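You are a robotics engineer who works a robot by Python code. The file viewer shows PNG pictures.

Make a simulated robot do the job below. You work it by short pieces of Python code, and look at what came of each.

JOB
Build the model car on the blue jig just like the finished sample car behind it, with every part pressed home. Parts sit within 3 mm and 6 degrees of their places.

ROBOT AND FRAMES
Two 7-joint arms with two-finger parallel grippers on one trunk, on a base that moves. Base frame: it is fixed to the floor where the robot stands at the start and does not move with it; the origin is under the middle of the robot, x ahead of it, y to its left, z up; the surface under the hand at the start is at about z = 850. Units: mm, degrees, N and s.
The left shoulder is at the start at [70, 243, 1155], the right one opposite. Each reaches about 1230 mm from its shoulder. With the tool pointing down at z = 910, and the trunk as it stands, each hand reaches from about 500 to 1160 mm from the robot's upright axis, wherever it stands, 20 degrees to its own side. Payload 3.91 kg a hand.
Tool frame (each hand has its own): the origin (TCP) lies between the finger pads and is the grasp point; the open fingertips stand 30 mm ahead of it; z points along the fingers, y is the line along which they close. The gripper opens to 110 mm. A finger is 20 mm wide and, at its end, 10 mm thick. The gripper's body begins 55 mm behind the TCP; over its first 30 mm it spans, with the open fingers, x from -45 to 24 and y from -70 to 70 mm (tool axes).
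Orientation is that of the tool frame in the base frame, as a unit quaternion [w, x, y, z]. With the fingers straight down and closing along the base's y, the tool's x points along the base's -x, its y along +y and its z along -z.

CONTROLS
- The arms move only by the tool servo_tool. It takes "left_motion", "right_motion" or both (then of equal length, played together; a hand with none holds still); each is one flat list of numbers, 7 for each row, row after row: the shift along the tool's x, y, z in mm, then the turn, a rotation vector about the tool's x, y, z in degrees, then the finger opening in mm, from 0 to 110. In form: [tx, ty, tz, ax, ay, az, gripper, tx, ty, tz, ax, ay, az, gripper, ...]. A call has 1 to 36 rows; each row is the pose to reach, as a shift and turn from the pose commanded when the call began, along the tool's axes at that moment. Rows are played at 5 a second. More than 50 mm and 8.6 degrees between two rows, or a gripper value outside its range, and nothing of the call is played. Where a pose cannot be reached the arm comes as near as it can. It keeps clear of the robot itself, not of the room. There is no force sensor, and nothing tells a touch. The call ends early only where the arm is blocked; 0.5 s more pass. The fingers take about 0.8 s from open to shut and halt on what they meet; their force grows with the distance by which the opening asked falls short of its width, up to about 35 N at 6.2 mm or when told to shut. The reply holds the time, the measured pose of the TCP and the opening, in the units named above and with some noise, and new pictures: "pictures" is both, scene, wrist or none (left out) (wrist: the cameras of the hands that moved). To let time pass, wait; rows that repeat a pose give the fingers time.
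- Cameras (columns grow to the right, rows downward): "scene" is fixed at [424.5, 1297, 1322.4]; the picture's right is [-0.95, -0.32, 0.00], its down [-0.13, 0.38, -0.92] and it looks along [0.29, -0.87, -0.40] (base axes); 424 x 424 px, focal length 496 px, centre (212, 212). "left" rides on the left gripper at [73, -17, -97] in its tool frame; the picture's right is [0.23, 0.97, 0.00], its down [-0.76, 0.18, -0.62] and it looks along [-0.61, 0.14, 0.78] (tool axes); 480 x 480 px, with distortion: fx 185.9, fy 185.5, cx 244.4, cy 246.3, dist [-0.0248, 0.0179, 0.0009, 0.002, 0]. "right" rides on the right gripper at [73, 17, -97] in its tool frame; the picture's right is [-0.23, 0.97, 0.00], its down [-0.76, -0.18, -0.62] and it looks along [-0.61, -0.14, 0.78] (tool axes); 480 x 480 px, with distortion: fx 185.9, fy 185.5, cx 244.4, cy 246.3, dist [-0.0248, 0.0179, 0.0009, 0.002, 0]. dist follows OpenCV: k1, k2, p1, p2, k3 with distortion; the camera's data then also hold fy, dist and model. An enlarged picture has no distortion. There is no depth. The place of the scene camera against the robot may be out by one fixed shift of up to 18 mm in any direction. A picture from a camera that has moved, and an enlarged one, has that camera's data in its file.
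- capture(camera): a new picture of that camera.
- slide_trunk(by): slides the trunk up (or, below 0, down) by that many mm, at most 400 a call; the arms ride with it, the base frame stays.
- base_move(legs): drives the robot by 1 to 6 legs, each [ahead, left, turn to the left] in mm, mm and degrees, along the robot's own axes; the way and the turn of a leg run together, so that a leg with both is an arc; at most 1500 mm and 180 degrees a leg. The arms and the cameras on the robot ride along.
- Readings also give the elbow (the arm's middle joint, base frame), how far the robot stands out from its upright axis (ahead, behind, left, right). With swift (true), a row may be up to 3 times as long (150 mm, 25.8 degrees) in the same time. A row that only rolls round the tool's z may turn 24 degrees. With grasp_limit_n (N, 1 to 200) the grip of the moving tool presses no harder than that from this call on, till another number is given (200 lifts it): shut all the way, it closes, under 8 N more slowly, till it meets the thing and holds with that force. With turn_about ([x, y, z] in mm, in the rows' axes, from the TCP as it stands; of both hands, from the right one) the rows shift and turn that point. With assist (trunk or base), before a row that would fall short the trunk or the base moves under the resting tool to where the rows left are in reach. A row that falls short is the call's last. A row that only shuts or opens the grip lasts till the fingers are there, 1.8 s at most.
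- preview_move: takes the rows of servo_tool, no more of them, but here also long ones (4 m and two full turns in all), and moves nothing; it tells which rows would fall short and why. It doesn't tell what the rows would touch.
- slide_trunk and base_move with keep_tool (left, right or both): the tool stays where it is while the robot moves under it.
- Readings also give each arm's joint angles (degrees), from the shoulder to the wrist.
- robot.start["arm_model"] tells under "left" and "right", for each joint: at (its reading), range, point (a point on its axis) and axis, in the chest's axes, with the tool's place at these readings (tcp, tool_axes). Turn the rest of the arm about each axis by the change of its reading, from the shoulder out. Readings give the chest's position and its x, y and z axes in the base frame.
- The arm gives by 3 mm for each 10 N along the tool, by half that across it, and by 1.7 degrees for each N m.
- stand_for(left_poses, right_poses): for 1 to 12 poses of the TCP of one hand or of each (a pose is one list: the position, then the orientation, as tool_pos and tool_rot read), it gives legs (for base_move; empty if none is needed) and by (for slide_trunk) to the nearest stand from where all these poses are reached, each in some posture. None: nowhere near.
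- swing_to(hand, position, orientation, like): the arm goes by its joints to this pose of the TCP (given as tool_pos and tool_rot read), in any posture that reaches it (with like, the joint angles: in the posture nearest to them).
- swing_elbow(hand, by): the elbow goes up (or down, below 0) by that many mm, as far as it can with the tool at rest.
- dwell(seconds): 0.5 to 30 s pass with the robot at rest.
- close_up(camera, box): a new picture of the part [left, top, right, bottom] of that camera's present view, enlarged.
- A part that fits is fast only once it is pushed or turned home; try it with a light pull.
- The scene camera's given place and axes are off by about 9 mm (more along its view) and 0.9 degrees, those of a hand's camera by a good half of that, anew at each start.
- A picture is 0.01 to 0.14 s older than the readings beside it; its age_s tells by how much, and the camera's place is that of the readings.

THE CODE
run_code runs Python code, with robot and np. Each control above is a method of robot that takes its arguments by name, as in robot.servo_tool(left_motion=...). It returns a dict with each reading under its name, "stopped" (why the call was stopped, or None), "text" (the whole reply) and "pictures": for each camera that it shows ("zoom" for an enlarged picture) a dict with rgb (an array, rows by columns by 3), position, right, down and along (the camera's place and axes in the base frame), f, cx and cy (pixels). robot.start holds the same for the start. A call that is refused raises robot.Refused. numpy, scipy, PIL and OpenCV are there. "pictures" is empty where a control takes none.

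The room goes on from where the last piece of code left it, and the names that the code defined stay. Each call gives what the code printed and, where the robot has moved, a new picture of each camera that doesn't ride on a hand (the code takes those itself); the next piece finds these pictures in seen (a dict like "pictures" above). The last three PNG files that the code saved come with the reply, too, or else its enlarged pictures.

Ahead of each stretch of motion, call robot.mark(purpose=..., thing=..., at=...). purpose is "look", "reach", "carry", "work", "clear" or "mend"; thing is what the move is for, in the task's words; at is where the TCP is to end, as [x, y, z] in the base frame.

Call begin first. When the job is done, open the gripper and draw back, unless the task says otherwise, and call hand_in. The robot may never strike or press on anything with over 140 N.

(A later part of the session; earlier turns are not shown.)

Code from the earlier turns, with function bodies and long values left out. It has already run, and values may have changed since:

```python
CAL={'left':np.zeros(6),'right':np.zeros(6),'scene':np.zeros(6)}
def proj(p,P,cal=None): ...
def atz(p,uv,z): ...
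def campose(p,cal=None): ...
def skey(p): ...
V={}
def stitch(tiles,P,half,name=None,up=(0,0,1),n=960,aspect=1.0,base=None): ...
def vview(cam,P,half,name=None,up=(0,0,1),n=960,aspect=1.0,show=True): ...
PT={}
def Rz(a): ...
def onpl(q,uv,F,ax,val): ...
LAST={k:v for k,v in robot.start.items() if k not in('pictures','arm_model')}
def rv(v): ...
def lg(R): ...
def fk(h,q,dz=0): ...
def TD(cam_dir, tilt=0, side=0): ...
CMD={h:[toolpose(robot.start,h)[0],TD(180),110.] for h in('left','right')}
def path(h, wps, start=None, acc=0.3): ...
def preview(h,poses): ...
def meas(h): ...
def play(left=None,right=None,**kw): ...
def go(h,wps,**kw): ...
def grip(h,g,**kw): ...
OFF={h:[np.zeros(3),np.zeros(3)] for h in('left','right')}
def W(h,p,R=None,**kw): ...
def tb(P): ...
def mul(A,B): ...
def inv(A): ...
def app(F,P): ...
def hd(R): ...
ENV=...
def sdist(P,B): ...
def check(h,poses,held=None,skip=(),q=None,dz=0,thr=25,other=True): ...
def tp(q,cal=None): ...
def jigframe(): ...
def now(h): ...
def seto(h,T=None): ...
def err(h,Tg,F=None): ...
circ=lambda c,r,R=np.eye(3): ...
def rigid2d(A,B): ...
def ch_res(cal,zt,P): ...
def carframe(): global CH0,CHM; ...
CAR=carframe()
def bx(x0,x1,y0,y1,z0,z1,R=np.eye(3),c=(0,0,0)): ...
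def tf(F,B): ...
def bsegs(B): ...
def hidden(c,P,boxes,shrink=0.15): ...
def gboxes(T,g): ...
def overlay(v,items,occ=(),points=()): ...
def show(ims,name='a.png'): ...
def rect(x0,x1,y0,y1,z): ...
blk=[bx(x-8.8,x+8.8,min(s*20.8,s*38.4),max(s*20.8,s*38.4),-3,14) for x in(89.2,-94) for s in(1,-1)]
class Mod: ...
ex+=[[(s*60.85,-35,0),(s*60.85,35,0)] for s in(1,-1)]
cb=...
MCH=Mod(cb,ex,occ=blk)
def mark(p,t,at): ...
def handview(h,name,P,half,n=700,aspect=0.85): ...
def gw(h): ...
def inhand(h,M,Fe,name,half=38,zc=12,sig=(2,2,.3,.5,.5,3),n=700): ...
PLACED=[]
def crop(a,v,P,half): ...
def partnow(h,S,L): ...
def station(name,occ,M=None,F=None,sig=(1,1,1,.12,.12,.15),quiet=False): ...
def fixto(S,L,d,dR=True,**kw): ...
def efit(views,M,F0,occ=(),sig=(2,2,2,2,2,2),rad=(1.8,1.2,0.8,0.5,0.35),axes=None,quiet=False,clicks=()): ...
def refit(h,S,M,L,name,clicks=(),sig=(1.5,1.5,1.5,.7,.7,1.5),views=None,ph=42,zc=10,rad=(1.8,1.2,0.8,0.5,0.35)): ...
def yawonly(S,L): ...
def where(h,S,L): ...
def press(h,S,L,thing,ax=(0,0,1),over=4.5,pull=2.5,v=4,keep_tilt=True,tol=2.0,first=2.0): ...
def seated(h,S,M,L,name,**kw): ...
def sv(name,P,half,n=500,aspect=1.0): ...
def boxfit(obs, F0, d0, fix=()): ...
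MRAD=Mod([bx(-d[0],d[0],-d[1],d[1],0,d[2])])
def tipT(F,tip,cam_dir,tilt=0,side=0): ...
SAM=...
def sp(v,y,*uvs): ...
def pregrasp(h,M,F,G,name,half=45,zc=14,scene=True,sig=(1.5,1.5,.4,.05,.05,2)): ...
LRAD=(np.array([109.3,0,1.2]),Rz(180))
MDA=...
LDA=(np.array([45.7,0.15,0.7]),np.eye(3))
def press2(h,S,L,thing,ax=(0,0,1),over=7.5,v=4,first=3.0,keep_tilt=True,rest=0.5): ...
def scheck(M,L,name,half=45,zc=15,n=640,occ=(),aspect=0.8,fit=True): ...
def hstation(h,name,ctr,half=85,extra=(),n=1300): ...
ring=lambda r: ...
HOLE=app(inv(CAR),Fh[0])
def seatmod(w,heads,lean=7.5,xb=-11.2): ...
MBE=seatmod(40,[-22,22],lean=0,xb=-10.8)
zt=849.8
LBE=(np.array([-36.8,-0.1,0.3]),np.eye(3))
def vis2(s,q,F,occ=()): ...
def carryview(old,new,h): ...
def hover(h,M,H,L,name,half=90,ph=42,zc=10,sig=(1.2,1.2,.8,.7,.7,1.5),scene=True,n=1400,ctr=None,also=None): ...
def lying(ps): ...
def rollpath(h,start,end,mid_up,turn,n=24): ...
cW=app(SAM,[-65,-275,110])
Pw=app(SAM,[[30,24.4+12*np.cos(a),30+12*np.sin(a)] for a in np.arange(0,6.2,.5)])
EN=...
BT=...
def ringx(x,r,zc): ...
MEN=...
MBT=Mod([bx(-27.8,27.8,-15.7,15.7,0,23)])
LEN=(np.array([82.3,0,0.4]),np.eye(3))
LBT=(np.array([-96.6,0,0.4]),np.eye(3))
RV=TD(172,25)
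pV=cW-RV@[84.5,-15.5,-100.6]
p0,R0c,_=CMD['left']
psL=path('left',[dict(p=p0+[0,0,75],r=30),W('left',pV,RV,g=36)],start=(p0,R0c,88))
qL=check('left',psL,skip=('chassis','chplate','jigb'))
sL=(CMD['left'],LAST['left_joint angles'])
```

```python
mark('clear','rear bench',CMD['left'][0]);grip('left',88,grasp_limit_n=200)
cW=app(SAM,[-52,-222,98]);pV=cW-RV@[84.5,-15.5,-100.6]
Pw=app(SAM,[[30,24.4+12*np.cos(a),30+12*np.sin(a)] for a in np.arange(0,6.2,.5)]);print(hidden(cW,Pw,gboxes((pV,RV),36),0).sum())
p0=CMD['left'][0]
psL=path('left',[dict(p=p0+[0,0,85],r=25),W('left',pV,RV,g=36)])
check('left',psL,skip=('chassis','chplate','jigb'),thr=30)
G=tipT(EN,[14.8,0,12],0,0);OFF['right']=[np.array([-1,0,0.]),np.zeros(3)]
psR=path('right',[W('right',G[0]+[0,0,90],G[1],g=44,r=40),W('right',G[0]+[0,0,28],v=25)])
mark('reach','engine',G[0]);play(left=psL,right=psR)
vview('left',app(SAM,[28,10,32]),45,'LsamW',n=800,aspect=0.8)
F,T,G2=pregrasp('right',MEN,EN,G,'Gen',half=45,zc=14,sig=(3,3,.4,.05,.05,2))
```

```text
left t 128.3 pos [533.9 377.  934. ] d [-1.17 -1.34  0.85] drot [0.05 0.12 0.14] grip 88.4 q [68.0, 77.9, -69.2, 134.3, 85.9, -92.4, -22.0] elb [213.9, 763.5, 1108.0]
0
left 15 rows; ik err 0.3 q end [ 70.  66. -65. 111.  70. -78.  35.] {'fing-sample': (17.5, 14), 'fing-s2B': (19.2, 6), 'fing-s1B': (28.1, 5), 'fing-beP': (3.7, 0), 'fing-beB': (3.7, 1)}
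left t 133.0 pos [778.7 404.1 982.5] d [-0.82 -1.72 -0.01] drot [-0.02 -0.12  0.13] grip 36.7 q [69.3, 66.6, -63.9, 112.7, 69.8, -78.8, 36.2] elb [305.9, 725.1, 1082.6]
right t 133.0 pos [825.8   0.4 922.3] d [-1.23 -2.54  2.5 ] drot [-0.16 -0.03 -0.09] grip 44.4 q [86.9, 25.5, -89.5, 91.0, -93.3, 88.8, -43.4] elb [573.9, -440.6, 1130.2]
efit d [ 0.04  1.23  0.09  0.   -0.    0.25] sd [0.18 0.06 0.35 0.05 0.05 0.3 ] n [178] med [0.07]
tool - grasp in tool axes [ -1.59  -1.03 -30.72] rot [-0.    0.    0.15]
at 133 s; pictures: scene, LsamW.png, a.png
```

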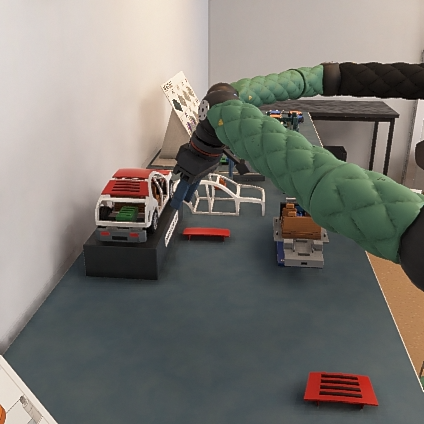

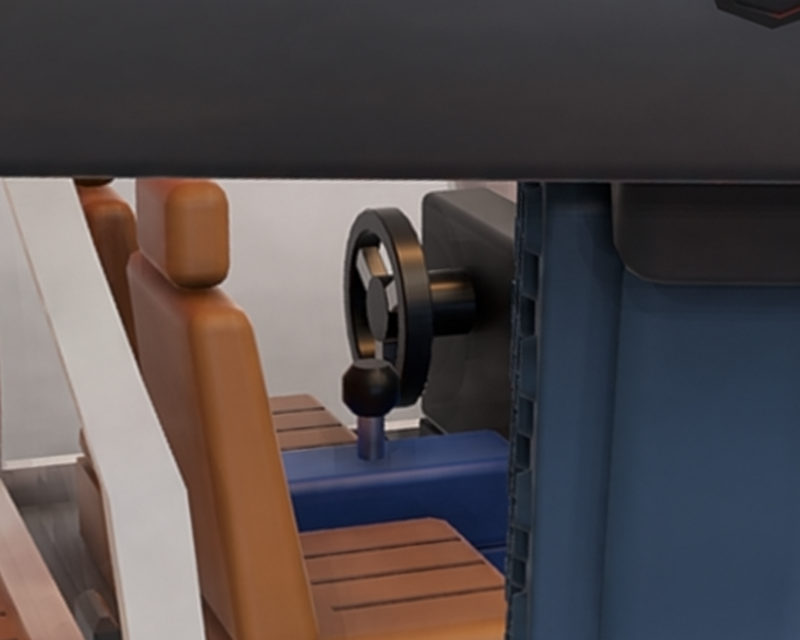

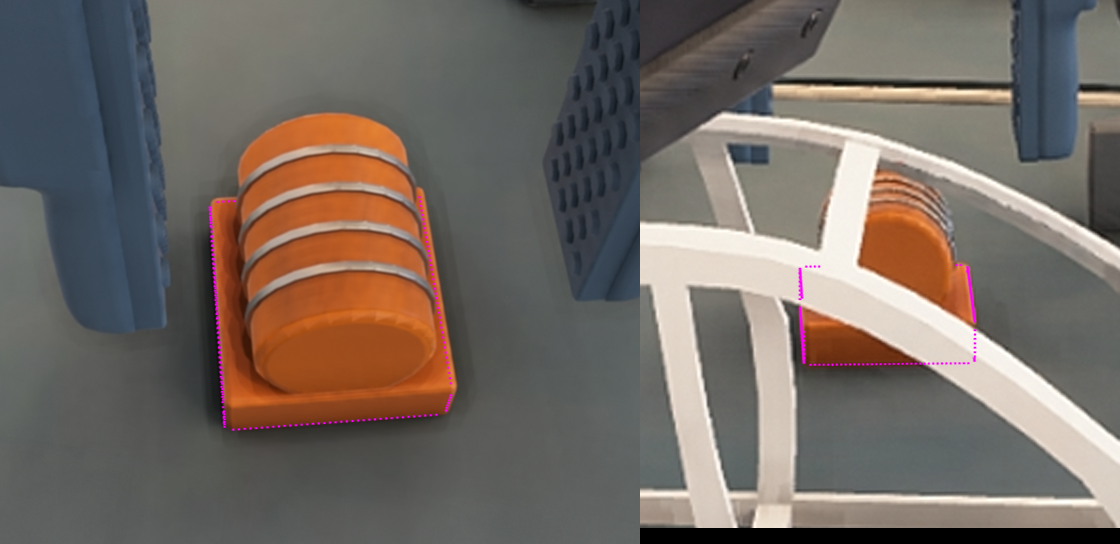

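```python
F,d=boxfit([('Gen',(1,-1,0),(226,430)),('Gen',(1,1,0),(449,414)),('Gen',(1,1,1),(456,386)),('Gen',(1,-1,1),(221,401)),('Gen',(-1,-1,1),(209,199)),('Gen',(-1,1,1),(423,188))],F,np.array([17,16,8.]))
MEN=Mod([bx(-d[0],d[0],-d[1],d[1],0,d[2])],occ=MEN.boxes[1:]);dEN=d
G2=tipT(F,[14.8,0,12],0,0)
vview('right',[770,-95,862],65,'R1bR',n=700,aspect=0.7,show=False);vview('right',[925,-50,862],65,'R1bF',n=700,aspect=0.7,show=False)
show([V['R1bR']['rgb'],V['R1bF']['rgb']],'a.png')
vview('right',[760,90,890],170,'R1body',n=1200,aspect=0.75,up=(0,-1,0))
vview('left',[755,327,862],90,'Lhood2',n=700,aspect=0.7,show=False);
```

```text
[829.38 -11.25 849.89] yaw 109.00 size [33.16 32.34  9.46] res [2.2 1.4 1.  1.9 0.5 0.6]
at 133 s; pictures: a.png, R1body.png
```

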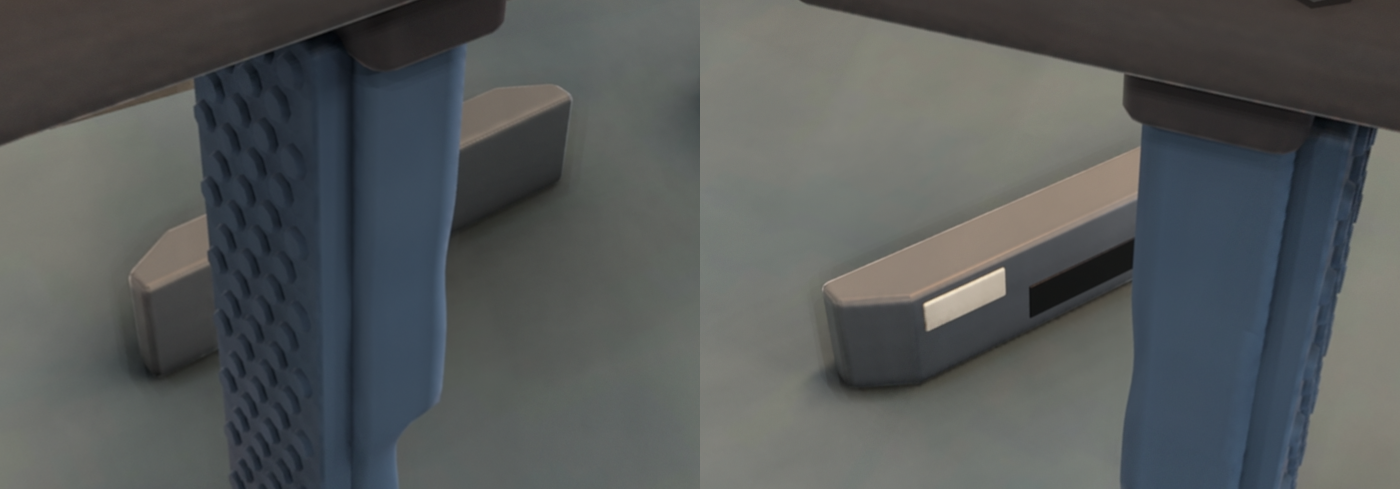

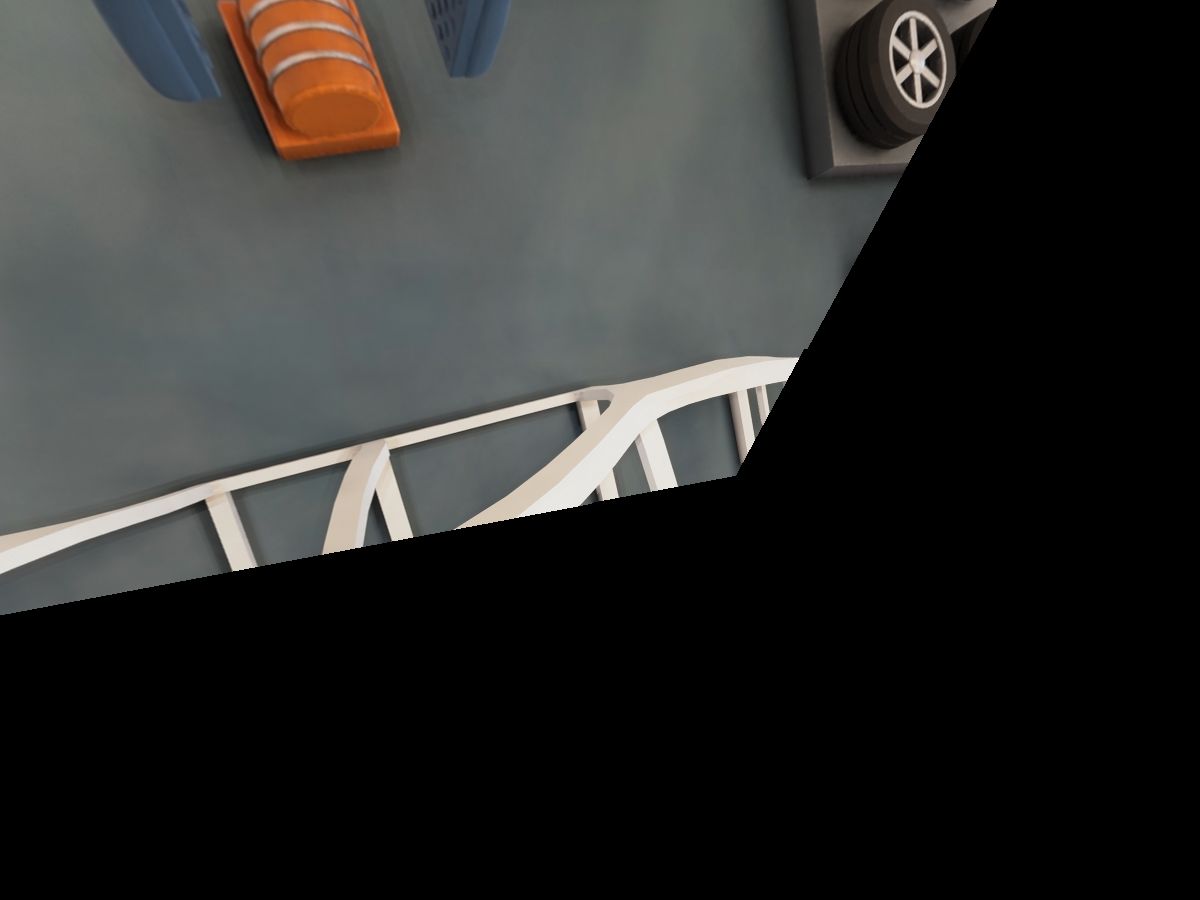

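```python
seto('right',T)
G=tipT(F,[14.8,0,12.5],0,0)
go('right',[W('right',G[0],G[1],v=14)])
grip('right',0)
T=now('right');Fe=(F[0]+G[1][:,1]*((T[0]-G[0])@G[1][:,1]),F[1])
HOLD,im=inhand('right',MEN,Fe,'Ien',half=36,zc=12,sig=(2,2,.4,1,.5,3),n=800)
sv('Iens',app(F,[0,0,15]),36,n=480);show([im,overlay('Iens',[(MEN,mul(T,HOLD))])])
print(mul(inv(meas('right')),mul(T,HOLD))[0],mul(inv(G),F)[0])
LEN=(np.array([82.3,0,0.4]),Rz(180))
Tg=mul(mul(CAR,LEN),inv(HOLD));ENV.pop('engine',None)
p0=CMD['right'][0]
ps=path('right',[dict(p=p0+[0,0,135],r=45),W('right',Tg[0]+[0,0,85],Tg[1],r=32),W('right',Tg[0]+[0,0,18],v=18)])
check('right',ps,app(HOLD,MEN.pts()),thr=35);pvw=preview('right',ps);print(pvw)
```

```text
right t 134.2 pos [825.8   3.6 890.2] d [-1.44 -1.37  0.62] drot [-0.16 -0.03 -0.11] grip 44.4 q [85.2, 25.0, -90.4, 90.3, -94.9, 87.3, -43.5] elb [573.8, -438.7, 1114.4]
right t 135.5 pos [826.    3.9 890.5] d [-1.24 -1.07  0.92] drot [-0.28  0.2  -0.11] grip 22.5 q [85.3, 24.9, -90.4, 90.2, -94.8, 87.5, -43.5] elb [573.6, -434.4, 1112.7]
efit d [ 1.18 -0.38 -0.03 -0.04  0.01 -0.39] sd [0.24 0.23 0.4  0.98 0.5  0.75] n [38] med [0.01]
hold [-13.86   0.49  41.26] axes [179.82   0.58  -0.25]
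[-14.1    0.01  40.69] [-14.8   0.   42.5]
right 18 rows; ik err 0.3 q end [ 89.   3. -90. 103. -91.  90.  -3.] {'fing-table': (22.3, 0), 'held-table': (10.9, 0), 'fing-jigb': (29.8, 17), 'held-jigb': (23.2, 17), 'held-bumpR': (33.0, 0), 'fing-chassis': (15.6, 17), 'held-chassis': (4.4, 17), 'fing-chplate': (19.6, 17), 'held-chplate': (9.6, 17), 'fing-shift': (22.5, 17), 'held-shift': (27.7, 17), 'fing-radP': (27.5, 17), 'held-radP': (7.1, 17), 'fing-dashP': (7.3, 17), 'held-dashP': (14.7, 17), 'fing-knob': (33.9, 17)}
every row is in reach
at 136 s; pictures: scene, a.png
```

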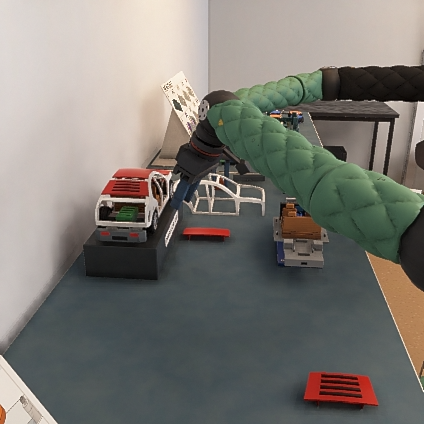

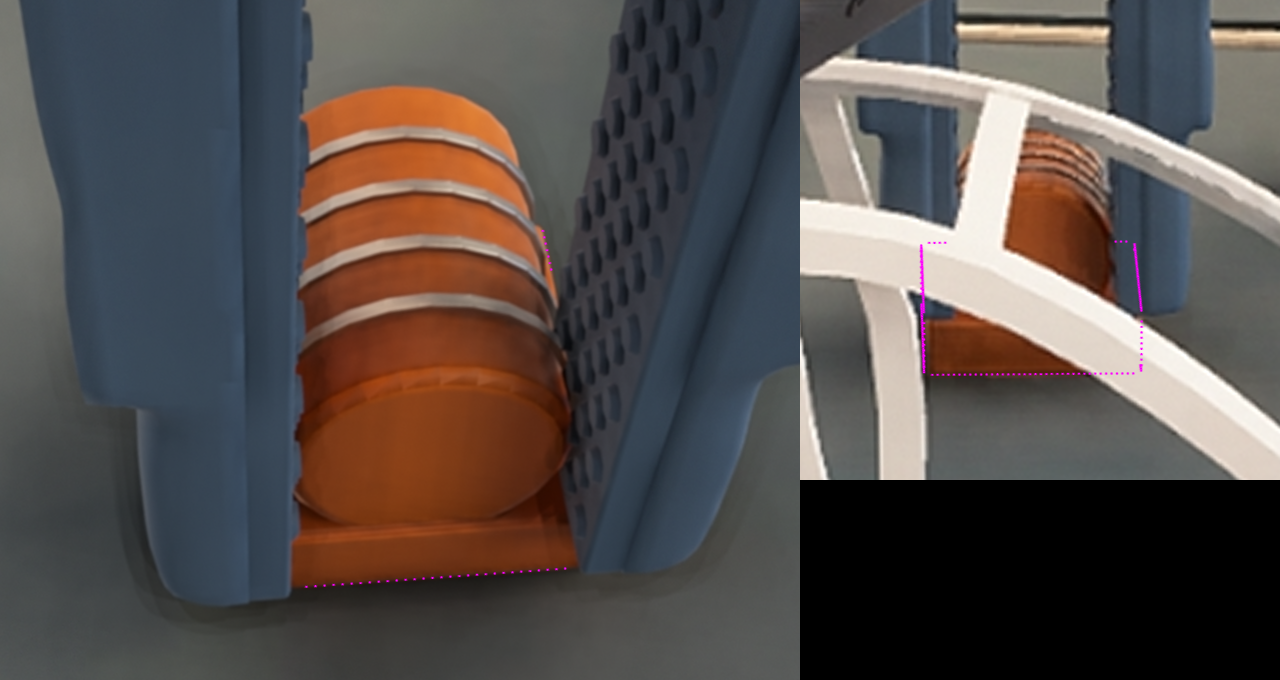

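```python
HOLD=(np.array([-14.0,0.1,41.2]),HOLD[1]);Tg=mul(mul(CAR,LEN),inv(HOLD))
ps=path('right',[dict(p=p0+[0,0,135],r=45),W('right',Tg[0]+[0,0,85],Tg[1],r=32),W('right',Tg[0]+[0,0,13],v=18)])
mark('carry','engine',Tg[0]);play(right=ps)
S=hover('right',MEN,HOLD,LEN,'Hen',half=85,ph=42,zc=14,ctr=[60,0,5],sig=(.7,.7,.7,1,.5,.7),n=1300)
```

```text
right t 139.8 pos [560.4 259.7 954.7] d [-1.55 -2.8   1.67] drot [-0.16  0.14  0.34] grip 22.5 q [89.3, 3.7, -89.7, 105.0, -90.8, 90.5, -2.0] elb [613.7, -241.4, 1149.2]
efit d [-1.19  0.77  1.57 -0.01 -0.03  0.04] sd [0.19 0.08 0.14 0.12 0.11 0.1 ] n [181] med [0.05]
efit d [-0.    0.33 -0.09 -0.06  0.01  0.08] sd [0.7  0.29 0.68 0.99 0.5  0.68] n [7] med [0.01]
PART err in car frame [-0.24  1.12 11.23] rot [-0.14 -0.07  0.27] | off [-1.95 -1.76  1.11] hold [-14.     0.43  41.29]
at 140 s; pictures: scene, a.png
```

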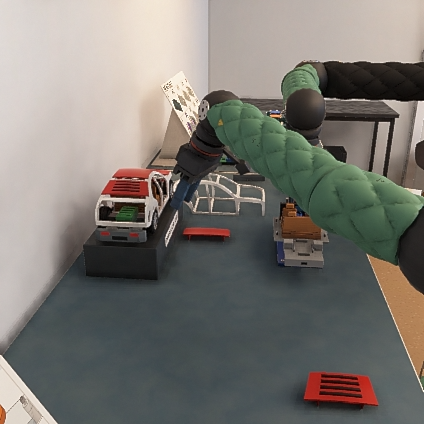

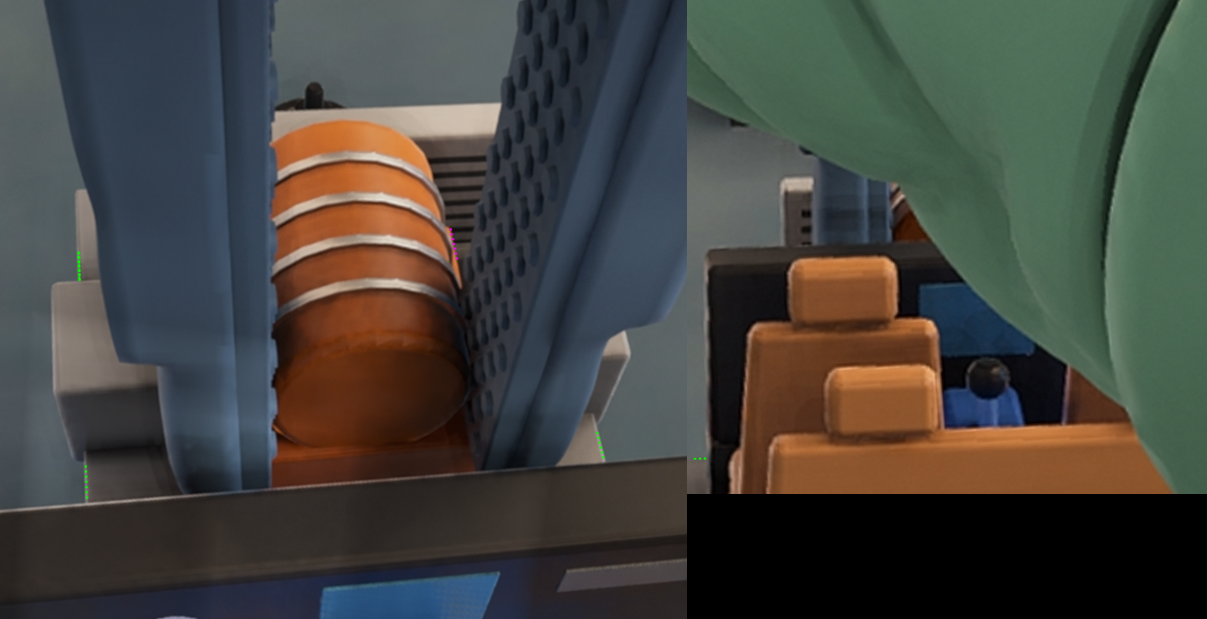

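```python
occ=gboxes(S['T'],22.5)+MEN.at(S['Fp'])
MBLK=Mod(blk)
im=overlay('Hen',[(MCH,CAR),(MDA,mul(CAR,LDA)),(MRAD,mul(CAR,LRAD))],occ)
show([im[200:1100]])
a=stitch(V['Hen']['tiles'],app(S['Fp'],[0,0,12]),36,'t1',up=tuple(-S['T'][1][:,2]-0.5*S['T'][1][:,0]),n=400,aspect=.85)
cv=carryview('Ien','Hen','right');b=stitch([V[cv]],app(S['Fp'],[0,0,12]),36,'t2',up=tuple(-S['T'][1][:,2]-0.5*S['T'][1][:,0]),n=400,aspect=.85)
show([a['rgb'],b['rgb']],'b.png')
```

```text
at 140 s; pictures: a.png, b.png
```

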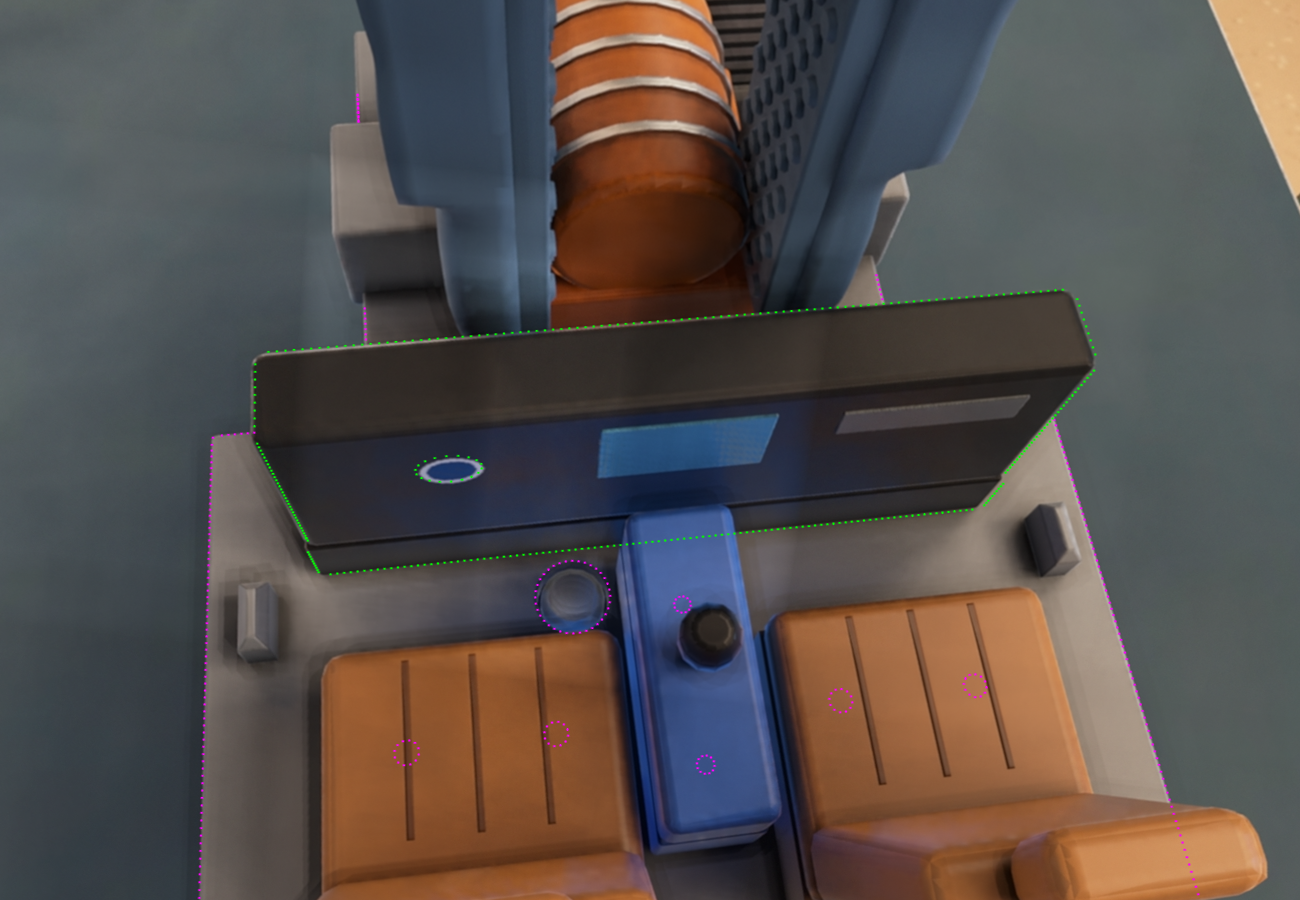

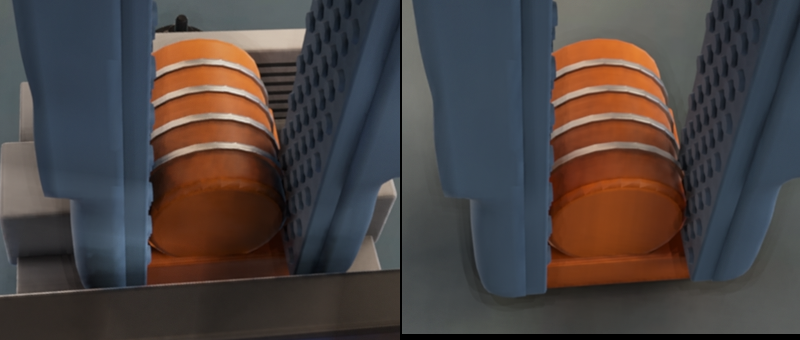

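```python
press2('right',S,LEN,'engine',first=3.0)
S2=hover('right',MEN,S['H'],LEN,'Cen',half=85,ph=42,zc=14,ctr=[60,0,5],sig=(.7,.7,.7,1,.5,.7),n=1100,scene=False)
cv=carryview('Ien','Cen','right');u_=tuple(-S2['T'][1][:,2]-0.5*S2['T'][1][:,0])
a=stitch(V['Cen']['tiles'],app(S2['Fp'],[0,0,12]),36,'t1',up=u_,n=400,aspect=.85);b=stitch([V[cv]],app(S2['Fp'],[0,0,12]),36,'t2',up=u_,n=400,aspect=.85)
show([a['rgb'],b['rgb']],'b.png')
```

```text
right t 141.6 pos [559.  260.6 944. ] d [-1.97 -1.44  2.7 ] drot [-0.3  -0.03  0.04] grip 22.5 q [88.8, 3.7, -90.5, 105.0, -91.6, 90.1, -1.3] elb [610.7, -241.1, 1141.3]
  part by camera pose [-1.24 -1.88  1.54] by reading [-0.15  0.03  1.15] give [-1.36 -1.84  2.  ]
efit d [-0.68 -0.72 -1.91  0.02  0.02 -0.07] sd [0.25 0.11 0.28 0.12 0.12 0.1 ] n [120] med [0.07]
efit d [ 0.    0.03 -0.01 -0.01  0.    0.02] sd [0.7  0.29 0.68 0.99 0.5  0.68] n [7] med [0.03]
PART err in car frame [-0.57 -1.03  3.46] rot [-0.14 -0.25 -0.15] | off [-3.11 -1.3   5.04] hold [-14.     0.46  41.3 ]
at 142 s; pictures: scene, a.png, b.png
```

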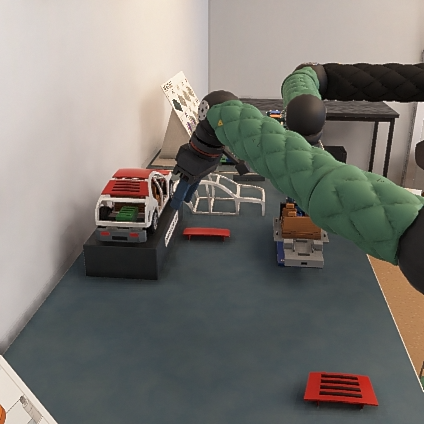

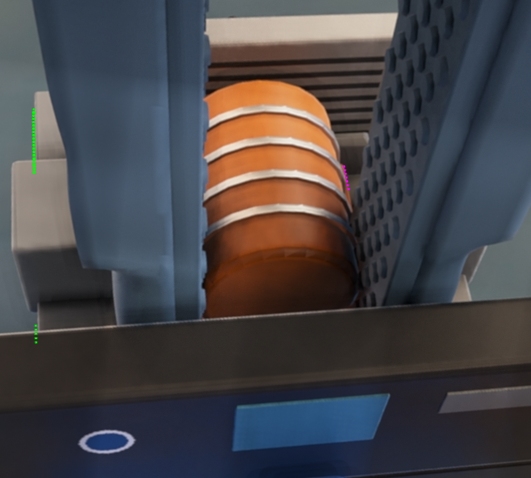

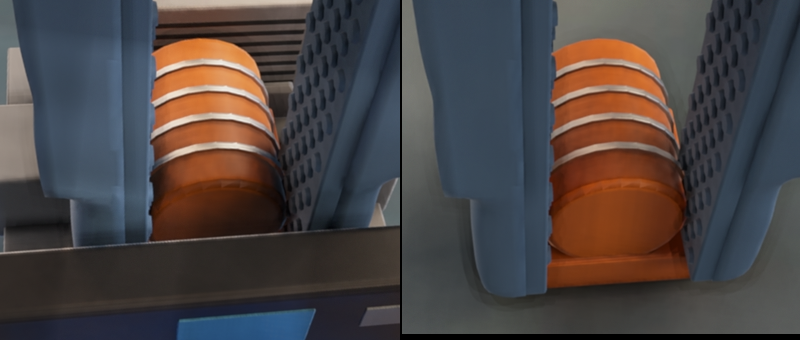

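```python
def yzrect(x,y0,y1,z0,z1):return [[(x,y0,z0),(x,y1,z0)],[(x,y1,z0),(x,y1,z1)],[(x,y1,z1),(x,y0,z1)],[(x,y0,z1),(x,y0,z0)]]
Ms=Mod([],extra=yzrect(0,-9,9,-6,6),lines=[])
Fs=efit(['Kda','Cda','Hen'],Ms,mul(CAR,(np.array([40.4,0.1,30.3]),np.eye(3))),sig=(.7,1,1,.01,.01,.01),axes=CAR[1],rad=(1,.6,.35));SC=app(inv(CAR),Fs[0]);print(SC)
dab=MDA.at(LDA)
exa=ex[:2]+ex[12:]+yzrect(SC[0],SC[1]-9,SC[1]+9,SC[2]-6,SC[2]+6)+[ring(3.25)+HOLE,ring(2.45)+HOLE]
MALL=Mod(cb+dab,exa,occ=blk)
def stat2(name,h,extra=(),sig=(1.2,1.2,1.2,.12,.12,.15)):
    k=skey(V[name]);CAL.pop(k,None);T=tp(V[name])
    occ=gboxes(T,gw(h))+[(c,R,hh+1.2) for m,l in PLACED if m is not MDA for c,R,hh in m.at(mul(CAR,l))]+list(extra)
    station(name,occ,M=MALL,sig=sig);return tp(V[name]),occ
for nm,S_ in(('Hen',S),('Cen',S2)):
    T,occ=stat2(nm,'right',[(c,R,hh+1.5) for c,R,hh in MEN.at(S_['Fp'])]);print(mul(inv(CAR),mul(T,S['H']))[0]-LEN[0])
show([overlay('Cen',[(MALL,CAR)],occ)[150:850]])
```

```text
efit d [-0.    0.25  0.19 -0.    0.    0.  ] sd [0.08 0.07 0.09 0.01 0.01 0.01] n [64, 64, 64] med [0.06, 0.08, 0.1]
[40.4   0.35 30.49]
efit d [-1.19  0.78  1.53 -0.01 -0.01  0.02] sd [0.12 0.09 0.19 0.1  0.11 0.1 ] n [400] med [0.06]
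[-0.25  1.15 11.29]
efit d [-0.09 -1.26 -0.14 -0.02  0.01  0.03] sd [0.19 0.12 0.33 0.1  0.11 0.09] n [297] med [0.07]
[-1.15 -0.67  1.69]
at 142 s; pictures: a.png
```

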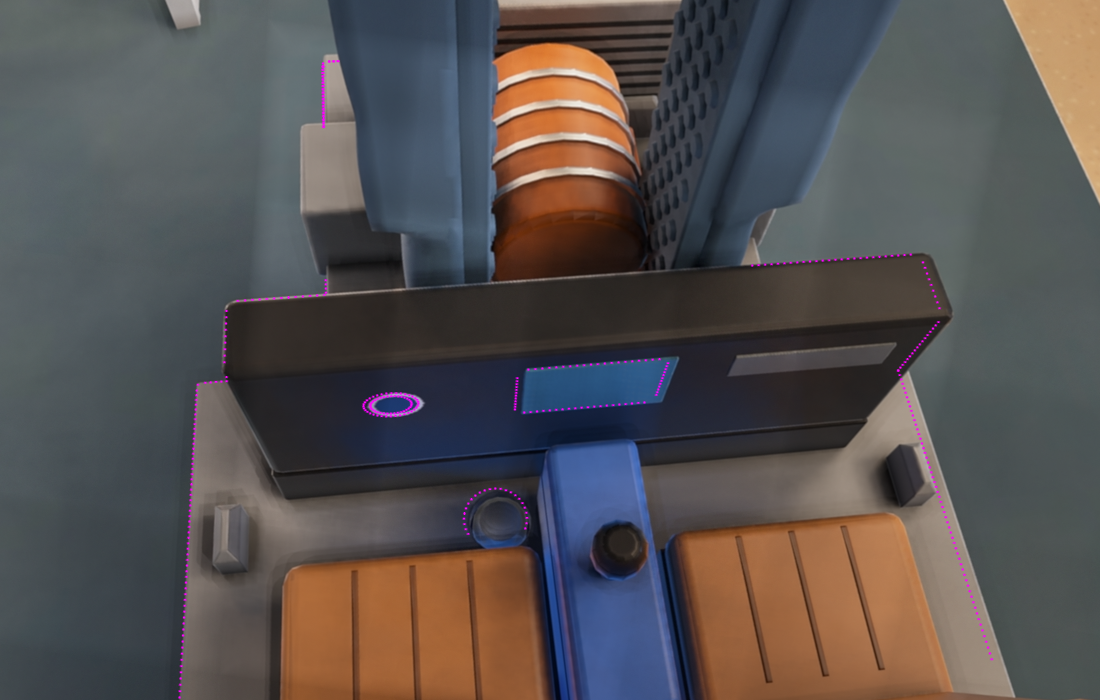

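```python
STLOG=[]
def station(name,occ,M=None,F=None,sig=(1.3,1.3,1.3,.12,.12,.15),quiet=False):
    M=M or MALL;F=F or CAR;q=V[name];k=skey(q);CAL.pop(k,None)
    Fc=efit([name],M,F,occ,sig=sig,axes=F[1],quiet=quiet,rad=(4,3,2,1.4,1,.6,.35));D=mul(F,inv(Fc));c,_=campose(q)
    CAL[k]=np.r_[app(D,c)-c,lg(D[1])];STLOG.append((name,q['cam'],CAL[k].copy()))
for nm,S_ in(('Hen',S),('Cen',S2)):
    T,occ=stat2(nm,'right',[(c,R,hh+1.5) for c,R,hh in MEN.at(S_['Fp'])]);print(mul(inv(CAR),mul(T,S['H']))[0]-LEN[0])
show([overlay('Cen',[(MALL,CAR)],occ)[350:850,150:1050]])
```

```text
efit d [-1.18  0.79  1.52 -0.01 -0.01  0.02] sd [0.12 0.09 0.19 0.1  0.11 0.1 ] n [402] med [0.07]
[-0.25  1.14 11.3 ]
efit d [-1.09 -1.79  1.78 -0.01 -0.01  0.02] sd [0.13 0.09 0.19 0.1  0.11 0.1 ] n [412] med [0.1]
[-0.16 -0.12 -0.26]
at 142 s; pictures: a.png
```

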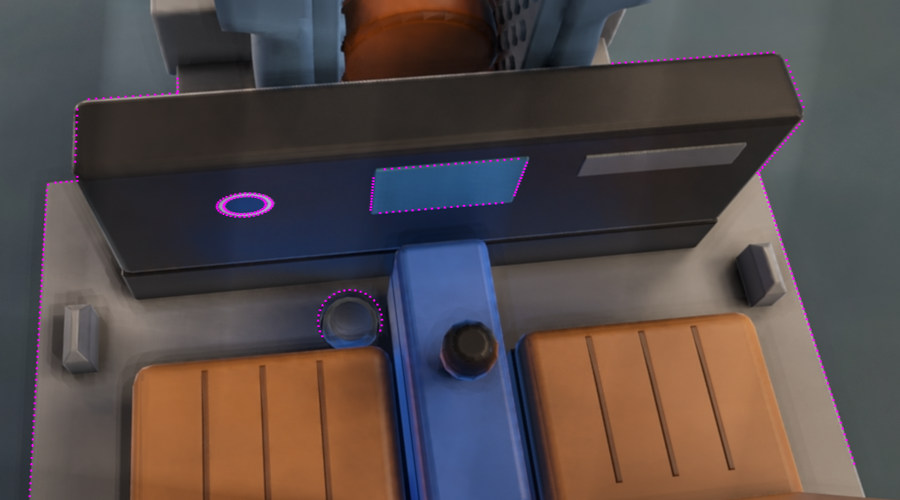

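```python
PLACED.append((MEN,LEN));ENV['enP']=tf(CAR,bx(65,99.5,-16.5,16.5,0,32))
def hover(h,M,H,L,name,half=90,ph=42,zc=10,sig=(1.2,1.2,.8,.7,.7,1.5),scene=True,n=1400,ctr=None,also=None,rad=(1.8,1.2,0.8,0.5,0.35),big=1.5,extra_views=()):
    T=now(h);Fp=mul(T,H);P=app(Fp,[0,0,zc] if np.isscalar(zc) else zc)
    handview(h,name,P if ctr is None else app(CAR,ctr),half,n=n,aspect=0.9)
    pl=[B for m,l in PLACED for B in m.at(mul(CAR,l))]
    stat2(name,h,[(c,R,hh+big) for c,R,hh in M.at(Fp)])
    T=tp(V[name]);Fp=mul(T,H);occ=gboxes(T,gw(h));vs=[name]+list(extra_views)
    if also:vs.append(carryview(also,name,h))
    if scene: vview('scene',P,ph,name+'s',n=520,aspect=0.95,show=False)
    if scene==1:vs.append(name+'s')
    Fp=efit(vs,M,Fp,occ+pl+MCH.at(CAR),sig=sig,axes=CAR[1],rad=rad)
    Lp=mul(inv(CAR),Fp);e=Lp[0]-L[0];r=lg(Lp[1]@L[1].T)
    print('PART err in car frame',e,'rot',r,'| off',T[0]-CMD[h][0],'hold',mul(inv(T),Fp)[0])
    pl2=[B for m,l in PLACED if m is not MDA for B in m.at(mul(CAR,l))]
    ims=[crop(overlay(name,[(M,Fp),(MALL,CAR)],occ+pl2),name,P,ph)]
    if scene:ims.append(overlay(name+'s',[(M,Fp),(MALL,CAR)],occ+pl2))
    show(ims)
    return dict(e=e,r=r,H=mul(inv(T),Fp),T=T,Fp=Fp,Lp=Lp,c=(CMD[h][0].copy(),CMD[h][1].copy()))
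Pw=PT['stw']*[1,1,0]+[0,0,zt+7];print(PT['stw'])
stitch(V['L0r']['tiles'],Pw,20,'L0sw',n=480);stitch(V['S0jig']['tiles'],Pw,20,'S0sw',n=480);stitch(V['L4']['tiles'],Pw,20,'L4sw',n=480,up=(0,1,0))
show([np.clip((V[k]['rgb']/255.)**0.6*255,0,255).astype(np.uint8) for k in('L0sw','S0sw','L4sw')])
```

```text
[576.55 147.58 867.17]
at 142 s; pictures: a.png
```

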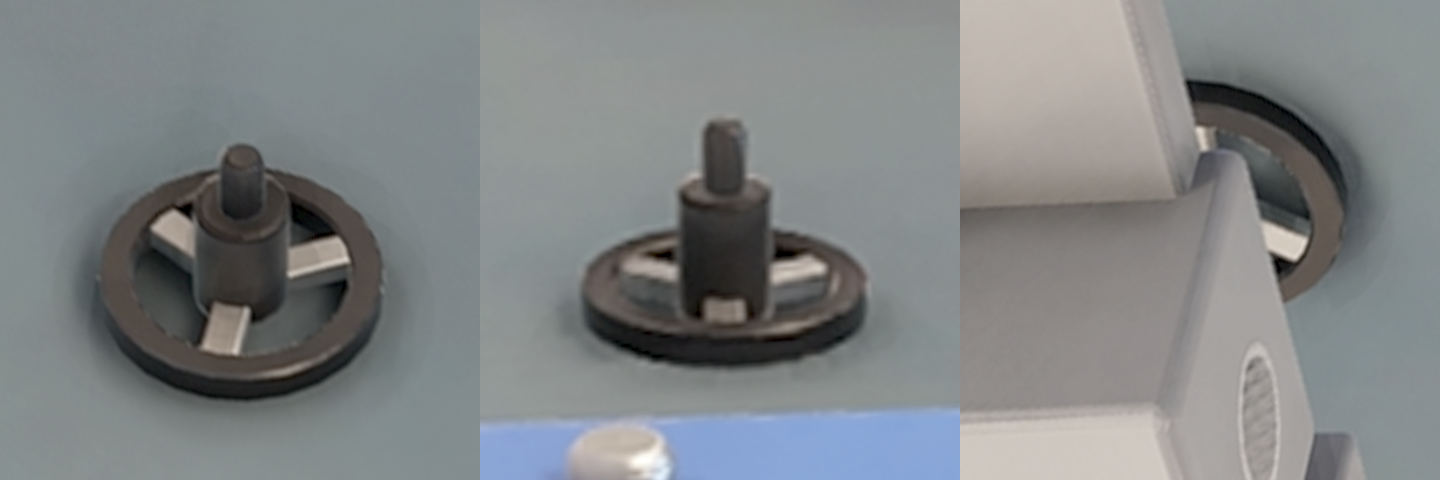

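```python
class Rev:
    def __init__(s,cyls,circles,extra=(),sides=None):
        s.cyls=cyls;s.sides=cyls if sides is None else sides
        b=Mod([],extra=[circ(np.array([0,0,z]),r)[::1] if r<8 else np.array([[r*np.cos(a),r*np.sin(a),z] for a in np.linspace(0,2*np.pi,91)]) for r,z in circles]+list(extra),lines=[]);s.P0,s.D0=b.P,b.D
        s.boxes=[bx(-c[0]*k,c[0]*k,-c[0]*m,c[0]*m,c[1],c[2]) for c in cyls for k,m in((.96,.4),(.4,.96),(.76,.76))]
    def at(s,F):return [tf(F,B) for B in s.boxes]
    def pts(s,step=6):return np.vstack([circ(np.array([0,0,z]),c[0]) for c in s.cyls for z in np.linspace(c[1],c[2],4)])
    def vis(s,q,F,occ=()):
        occ=q.get('occ',occ);c,R=campose(q);cl=app(inv(F),c);P=[s.P0];D=[s.D0];rho=np.hypot(cl[0],cl[1]);a0=np.arctan2(cl[1],cl[0])
        for cy in s.sides:
            r,z0,z1=cy[:3]
            if rho>r*1.2:
                zs=np.arange(z0+0.6,z1-0.4,0.5)
                for sg in(1,-1):
                    a=a0+sg*np.arccos(r/rho);P.append(np.c_[np.full(len(zs),r*np.cos(a)),np.full(len(zs),r*np.sin(a)),zs]);D.append(np.tile([0,0,1.],(len(zs),1)))
        s.P=np.vstack(P);s.D=np.vstack(D);Pw=app(F,s.P);uv=proj(q,Pw);H,Wd=q['rgb'].shape[:2]
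        ok=(uv[:,0]>8)&(uv[:,0]<Wd-8)&(uv[:,1]>8)&(uv[:,1]<H-8)
        d=cl-s.P;d/=np.linalg.norm(d,axis=1)[:,None];X=s.P[:,None]+d[:,None]*np.arange(0.3,70,0.4)[None,:,None];rr=np.hypot(X[...,0],X[...,1])
        for cy in s.cyls:
            rin=cy[3] if len(cy)>3 else -1
            ok&=~((rr<cy[0]-0.1)&(rr>rin+0.1)&(X[...,2]>cy[1]+0.05)&(X[...,2]<cy[2]-0.05)).any(1)
        return ok&~hidden(c,Pw,occ,0)
def pol(r,a,z,t=0):a=np.radians(a);return (r*np.cos(a)-t*np.sin(a),r*np.sin(a)+t*np.cos(a),z)
MSW=Rev([(11.9,0,3,9),(3.9,0,12),(1.85,12,17.6)],[(11.9,0),(11.9,3),(9,0),(9,3),(3.9,12),(3.9,0),(1.5,17.9)])
SW=(np.r_[PT['stw'][:2],zt],np.eye(3))
SW=efit(['L0sw','S0sw'],MSW,SW,sig=(2,2,.3,.01,.01,.01),rad=(1.2,.8,.5,.3))
an=[np.degrees(np.arctan2(*(atz(V['L0sw'],u,SW[0][2]+2.7)-SW[0])[1::-1])) for u in[(221,352),(342,250),(165,220)]];print(SW[0],an,np.mod(an,120))
show([overlay(v,[(MSW,SW)]) for v in('L0sw','S0sw')])
```

```text
efit d [-0.29  0.16  0.35 -0.   -0.    0.  ] sd [0.08 0.18 0.14 0.01 0.01 0.01] n [337, 296] med [0.12, 0.12]
[576.26 147.74 850.15] [np.float64(98.88406041706038), np.float64(-141.69184028119957), np.float64(-22.282843170453084)] [98.88 98.31 97.72]
at 142 s; pictures: a.png
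```

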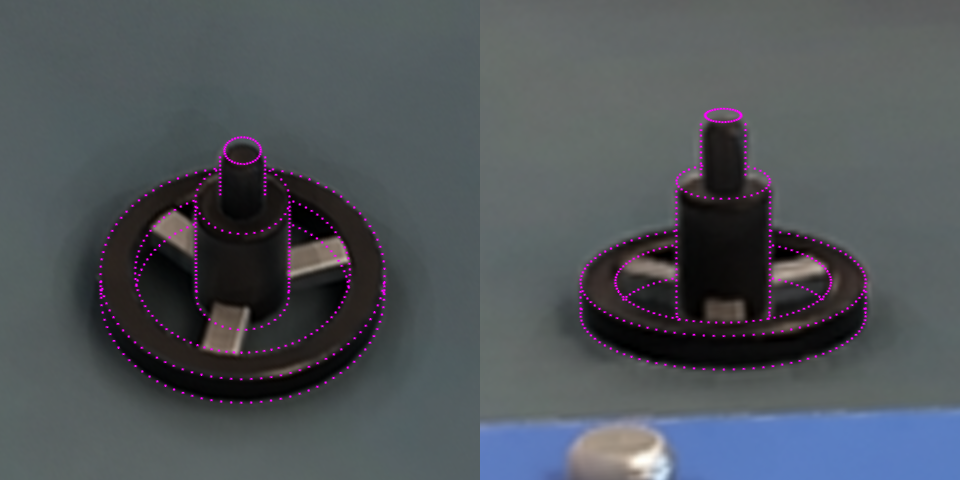

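```python
spk=[[pol(4.2,a,z,t),pol(8.8,a,z,t)] for a in(0,120,240) for z in(0.3,2.6) for t in(1.5,-1.5)]
MSW=Rev([(11.8,0,2.8,9),(3.9,0,11.3),(1.8,11.3,16.6)],[(11.8,0),(11.8,2.8),(9,0),(9,2.8),(3.9,11.3),(3.9,0)])
SW=(np.r_[SW[0][:2],850.3],Rz(98.3))
LSW=(np.array([29.3,HOLE[1],HOLE[2]]),np.array([[0,0,-1],[0,1,0],[1,0,0.]]).T)
la=np.radians(22);hv=np.array([-np.cos(la),np.sin(la),0])
def frame(x,z):x=np.array(x,float);z=np.array(z,float);return np.array([x,np.cross(z,x),z]).T
Rrec=frame([0,0,-1],-hv);REC=(np.array([0,0,-3.])-4*hv+30*hv,Rrec)   # receiver's tool in the wheel frame
def giver(s):
    y=s*hv;z=np.array([0,0,-1.]);return (np.array([0,0,5.+30]),np.array([np.cross(y,z),y,z]).T)
HO=mul(CAR,(np.array([45,25,125.]),rv([0,-35,0])@LSW[1]))
p0,R0c,_=CMD['right']
for sp_ in(98.3,218.3,338.3):
  for s in(1,-1):
    Fw=(SW[0],Rz(sp_));G=mul(Fw,giver(s));print('spoke',sp_,s,'cam heading',round(hd(G[1])))
    if abs((hd(G[1])-102+180)%360-180)>100:continue
    ps=path('right',[dict(p=p0+[0,0,55],r=25),W('right',G[0]+[0,0,70],G[1],g=22,r=30),W('right',G[0],v=18)],start=(p0,R0c,30))
    q=check('right',ps,skip=('stw','table','chassis','chplate','enP','dashP','jigb'),thr=20)
    Tg=mul(HO,giver(s))
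    ps2=path('right',[dict(p=ps[-1][0]+[0,0,90],r=45),W('right',Tg[0],Tg[1])],start=(ps[-1][0],ps[-1][1],8))
    q=check('right',ps2,skip=('stw','table'),q=q,thr=25);print(fk('right',q)[2][3])
Tr=mul(HO,REC);Tf=mul(mul(CAR,LSW),REC)
ps=path('left',[W('left',Tr[0]-45*Tr[1][:,2],Tr[1],g=34,r=25),W('left',Tr[0],v=15)]);q=check('left',ps,other=False)
ps2=path('left',[W('left',Tf[0]+CAR[1]@[-9,18,45],Tf[1],r=20),W('left',Tf[0]+CAR[1]@[-9,0,0],v=15,r=2),W('left',Tf[0],v=4)],start=(ps[-1][0],ps[-1][1],23.5));check('left',ps2,app(inv(REC),MSW.pts()),q=q,other=False,thr=12,skip=('chassis',))
```

```text
spoke 98.3 1 cam heading -14
spoke 98.3 -1 cam heading 166
right 17 rows; ik err 0.3 q end [ 85.  15. -94. 112. -97.  87. -70.] {'fing-radP': (12.3, 8), 'palm-radP': (11.5, 16)}
right 27 rows; ik err 0.2 q end [ 94.  20. -94. 111. -70.  33.  90.] {'palm-radP': (20.7, 0)}
[ 592.3  -387.91 1187.73]
spoke 218.3 1 cam heading 106
right 12 rows; ik err 0.3 q end [ 85.  15. -94. 112. -97.  87. -10.] {'palm-body': (14.3, 11)}
right 16 rows; ik err 0.1 q end [ 73.  17. -72. 111. -87.  53. -84.] {'palm-body': (19.1, 0)}
[ 579.75 -368.63 1014.23]
spoke 218.3 -1 cam heading -74
spoke 338.3 1 cam heading -134
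spoke 338.3 -1 cam heading 46
right 16 rows; ik err 0.3 q end [ 85.  15. -94. 112. -96.  87.  51.] {'fing-radP': (12.2, 7), 'palm-radP': (12.0, 15)}
right 15 rows; ik err 0.1 q end [ 73.  17. -72. 111. -88.  54.  96.] {'palm-body': (24.4, 0), 'palm-radP': (20.4, 0)}
[ 578.98 -367.49 1010.42]
left 16 rows; ik err 0.3 q end [ 65.  71. -56. 119. 124. -85. -36.] {'fing-sample': (21.0, 0)}
left 13 rows; ik err 0.2 q end [  69.   62.  -68.  119.  105. -106.  -18.] {'fing-chplate': (7.9, 11), 'held-chplate': (8.6, 12), 'held-shift': (9.3, 10), 'fing-dashP': (4.2, 12), 'held-dashP': (-5.1, 12), 'fing-knob': (2.8, 11), 'held-knob': (9.2, 10), 'fing-s2P': (3.5, 12), 'held-s2P': (2.6, 11), 'fing-s2B': (2.9, 9), 'fing-s1B': (11.2, 10)}
at 142 s; pictures: none, as the robot has not moved
```

```python
mark('clear','engine',CMD['right'][0]);grip('right',30)
SW=(SW[0],Rz(218.3));GIV=giver(1);G=mul(SW,GIV)
OFF['right']=[np.array([-1.8,-1.7,1.2]),np.zeros(3)]
p0=CMD['right'][0]
ps=path('right',[dict(p=p0+[0,0,50],r=22),W('right',G[0]+[0,0,85],G[1],g=22,r=30),W('right',G[0]+[0,0,1.5],v=18)])
check('right',ps,skip=('stw','table','chassis','chplate','jigb'),thr=20)
mark('reach','steering wheel',G[0]);play(right=ps)
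T=now('right');handview('right','Gsw',SW[0]+[0,0,7],24,n=600);sv('Gsws',SW[0]+[0,0,10],24,n=400);occ=gboxes(T,22)
F=efit(['Gsw'],MSW,SW,occ,sig=(2,2,1,.01,.01,.01),rad=(2.5,1.5,.8,.5,.3));G2=mul(F,GIV)
print('tool - grasp in tool axes',(T[0]-G2[0])@G2[1],'rot',lg(T[1]@G2[1].T)@G2[1],meas('right')[0]-G[0])
show([overlay(v,[(MSW,F)],occ) for v in('Gsw','Gsws')])
```

```text
right t 142.4 pos [559.  261.2 943.3] d [-1.97 -0.84  2.  ] drot [-0.3  -0.03  0.04] grip 30.5 q [88.8, 3.7, -90.5, 105.1, -91.6, 90.1, -1.3] elb [610.7, -241.1, 1141.3]
right 12 rows; ik err 0.3 q end [ 85.  16. -94. 112. -96.  87. -10.] {'palm-body': (14.7, 11), 'fing-dashP': (7.1, 0), 'fing-enP': (-1.7, 0)}
right t 145.2 pos [576.9 146.2 887.8] d [-1.16 -3.24  2.2 ] drot [0.16 0.02 0.12] grip 22.6 q [85.0, 16.0, -93.5, 113.5, -96.9, 87.2, -8.6] elb [595.6, -354.6, 1109.5]
efit d [-0.73 -0.14  0.84 -0.   -0.   -0.  ] sd [0.08 0.37 0.63 0.01 0.01 0.01] n [304] med [0.09]
tool - grasp in tool axes [ 0.13  0.03 -1.26] rot [-0.05  0.16 -0.07] [ 0.64 -1.54  2.5 ]
at 145 s; pictures: scene, a.png
```

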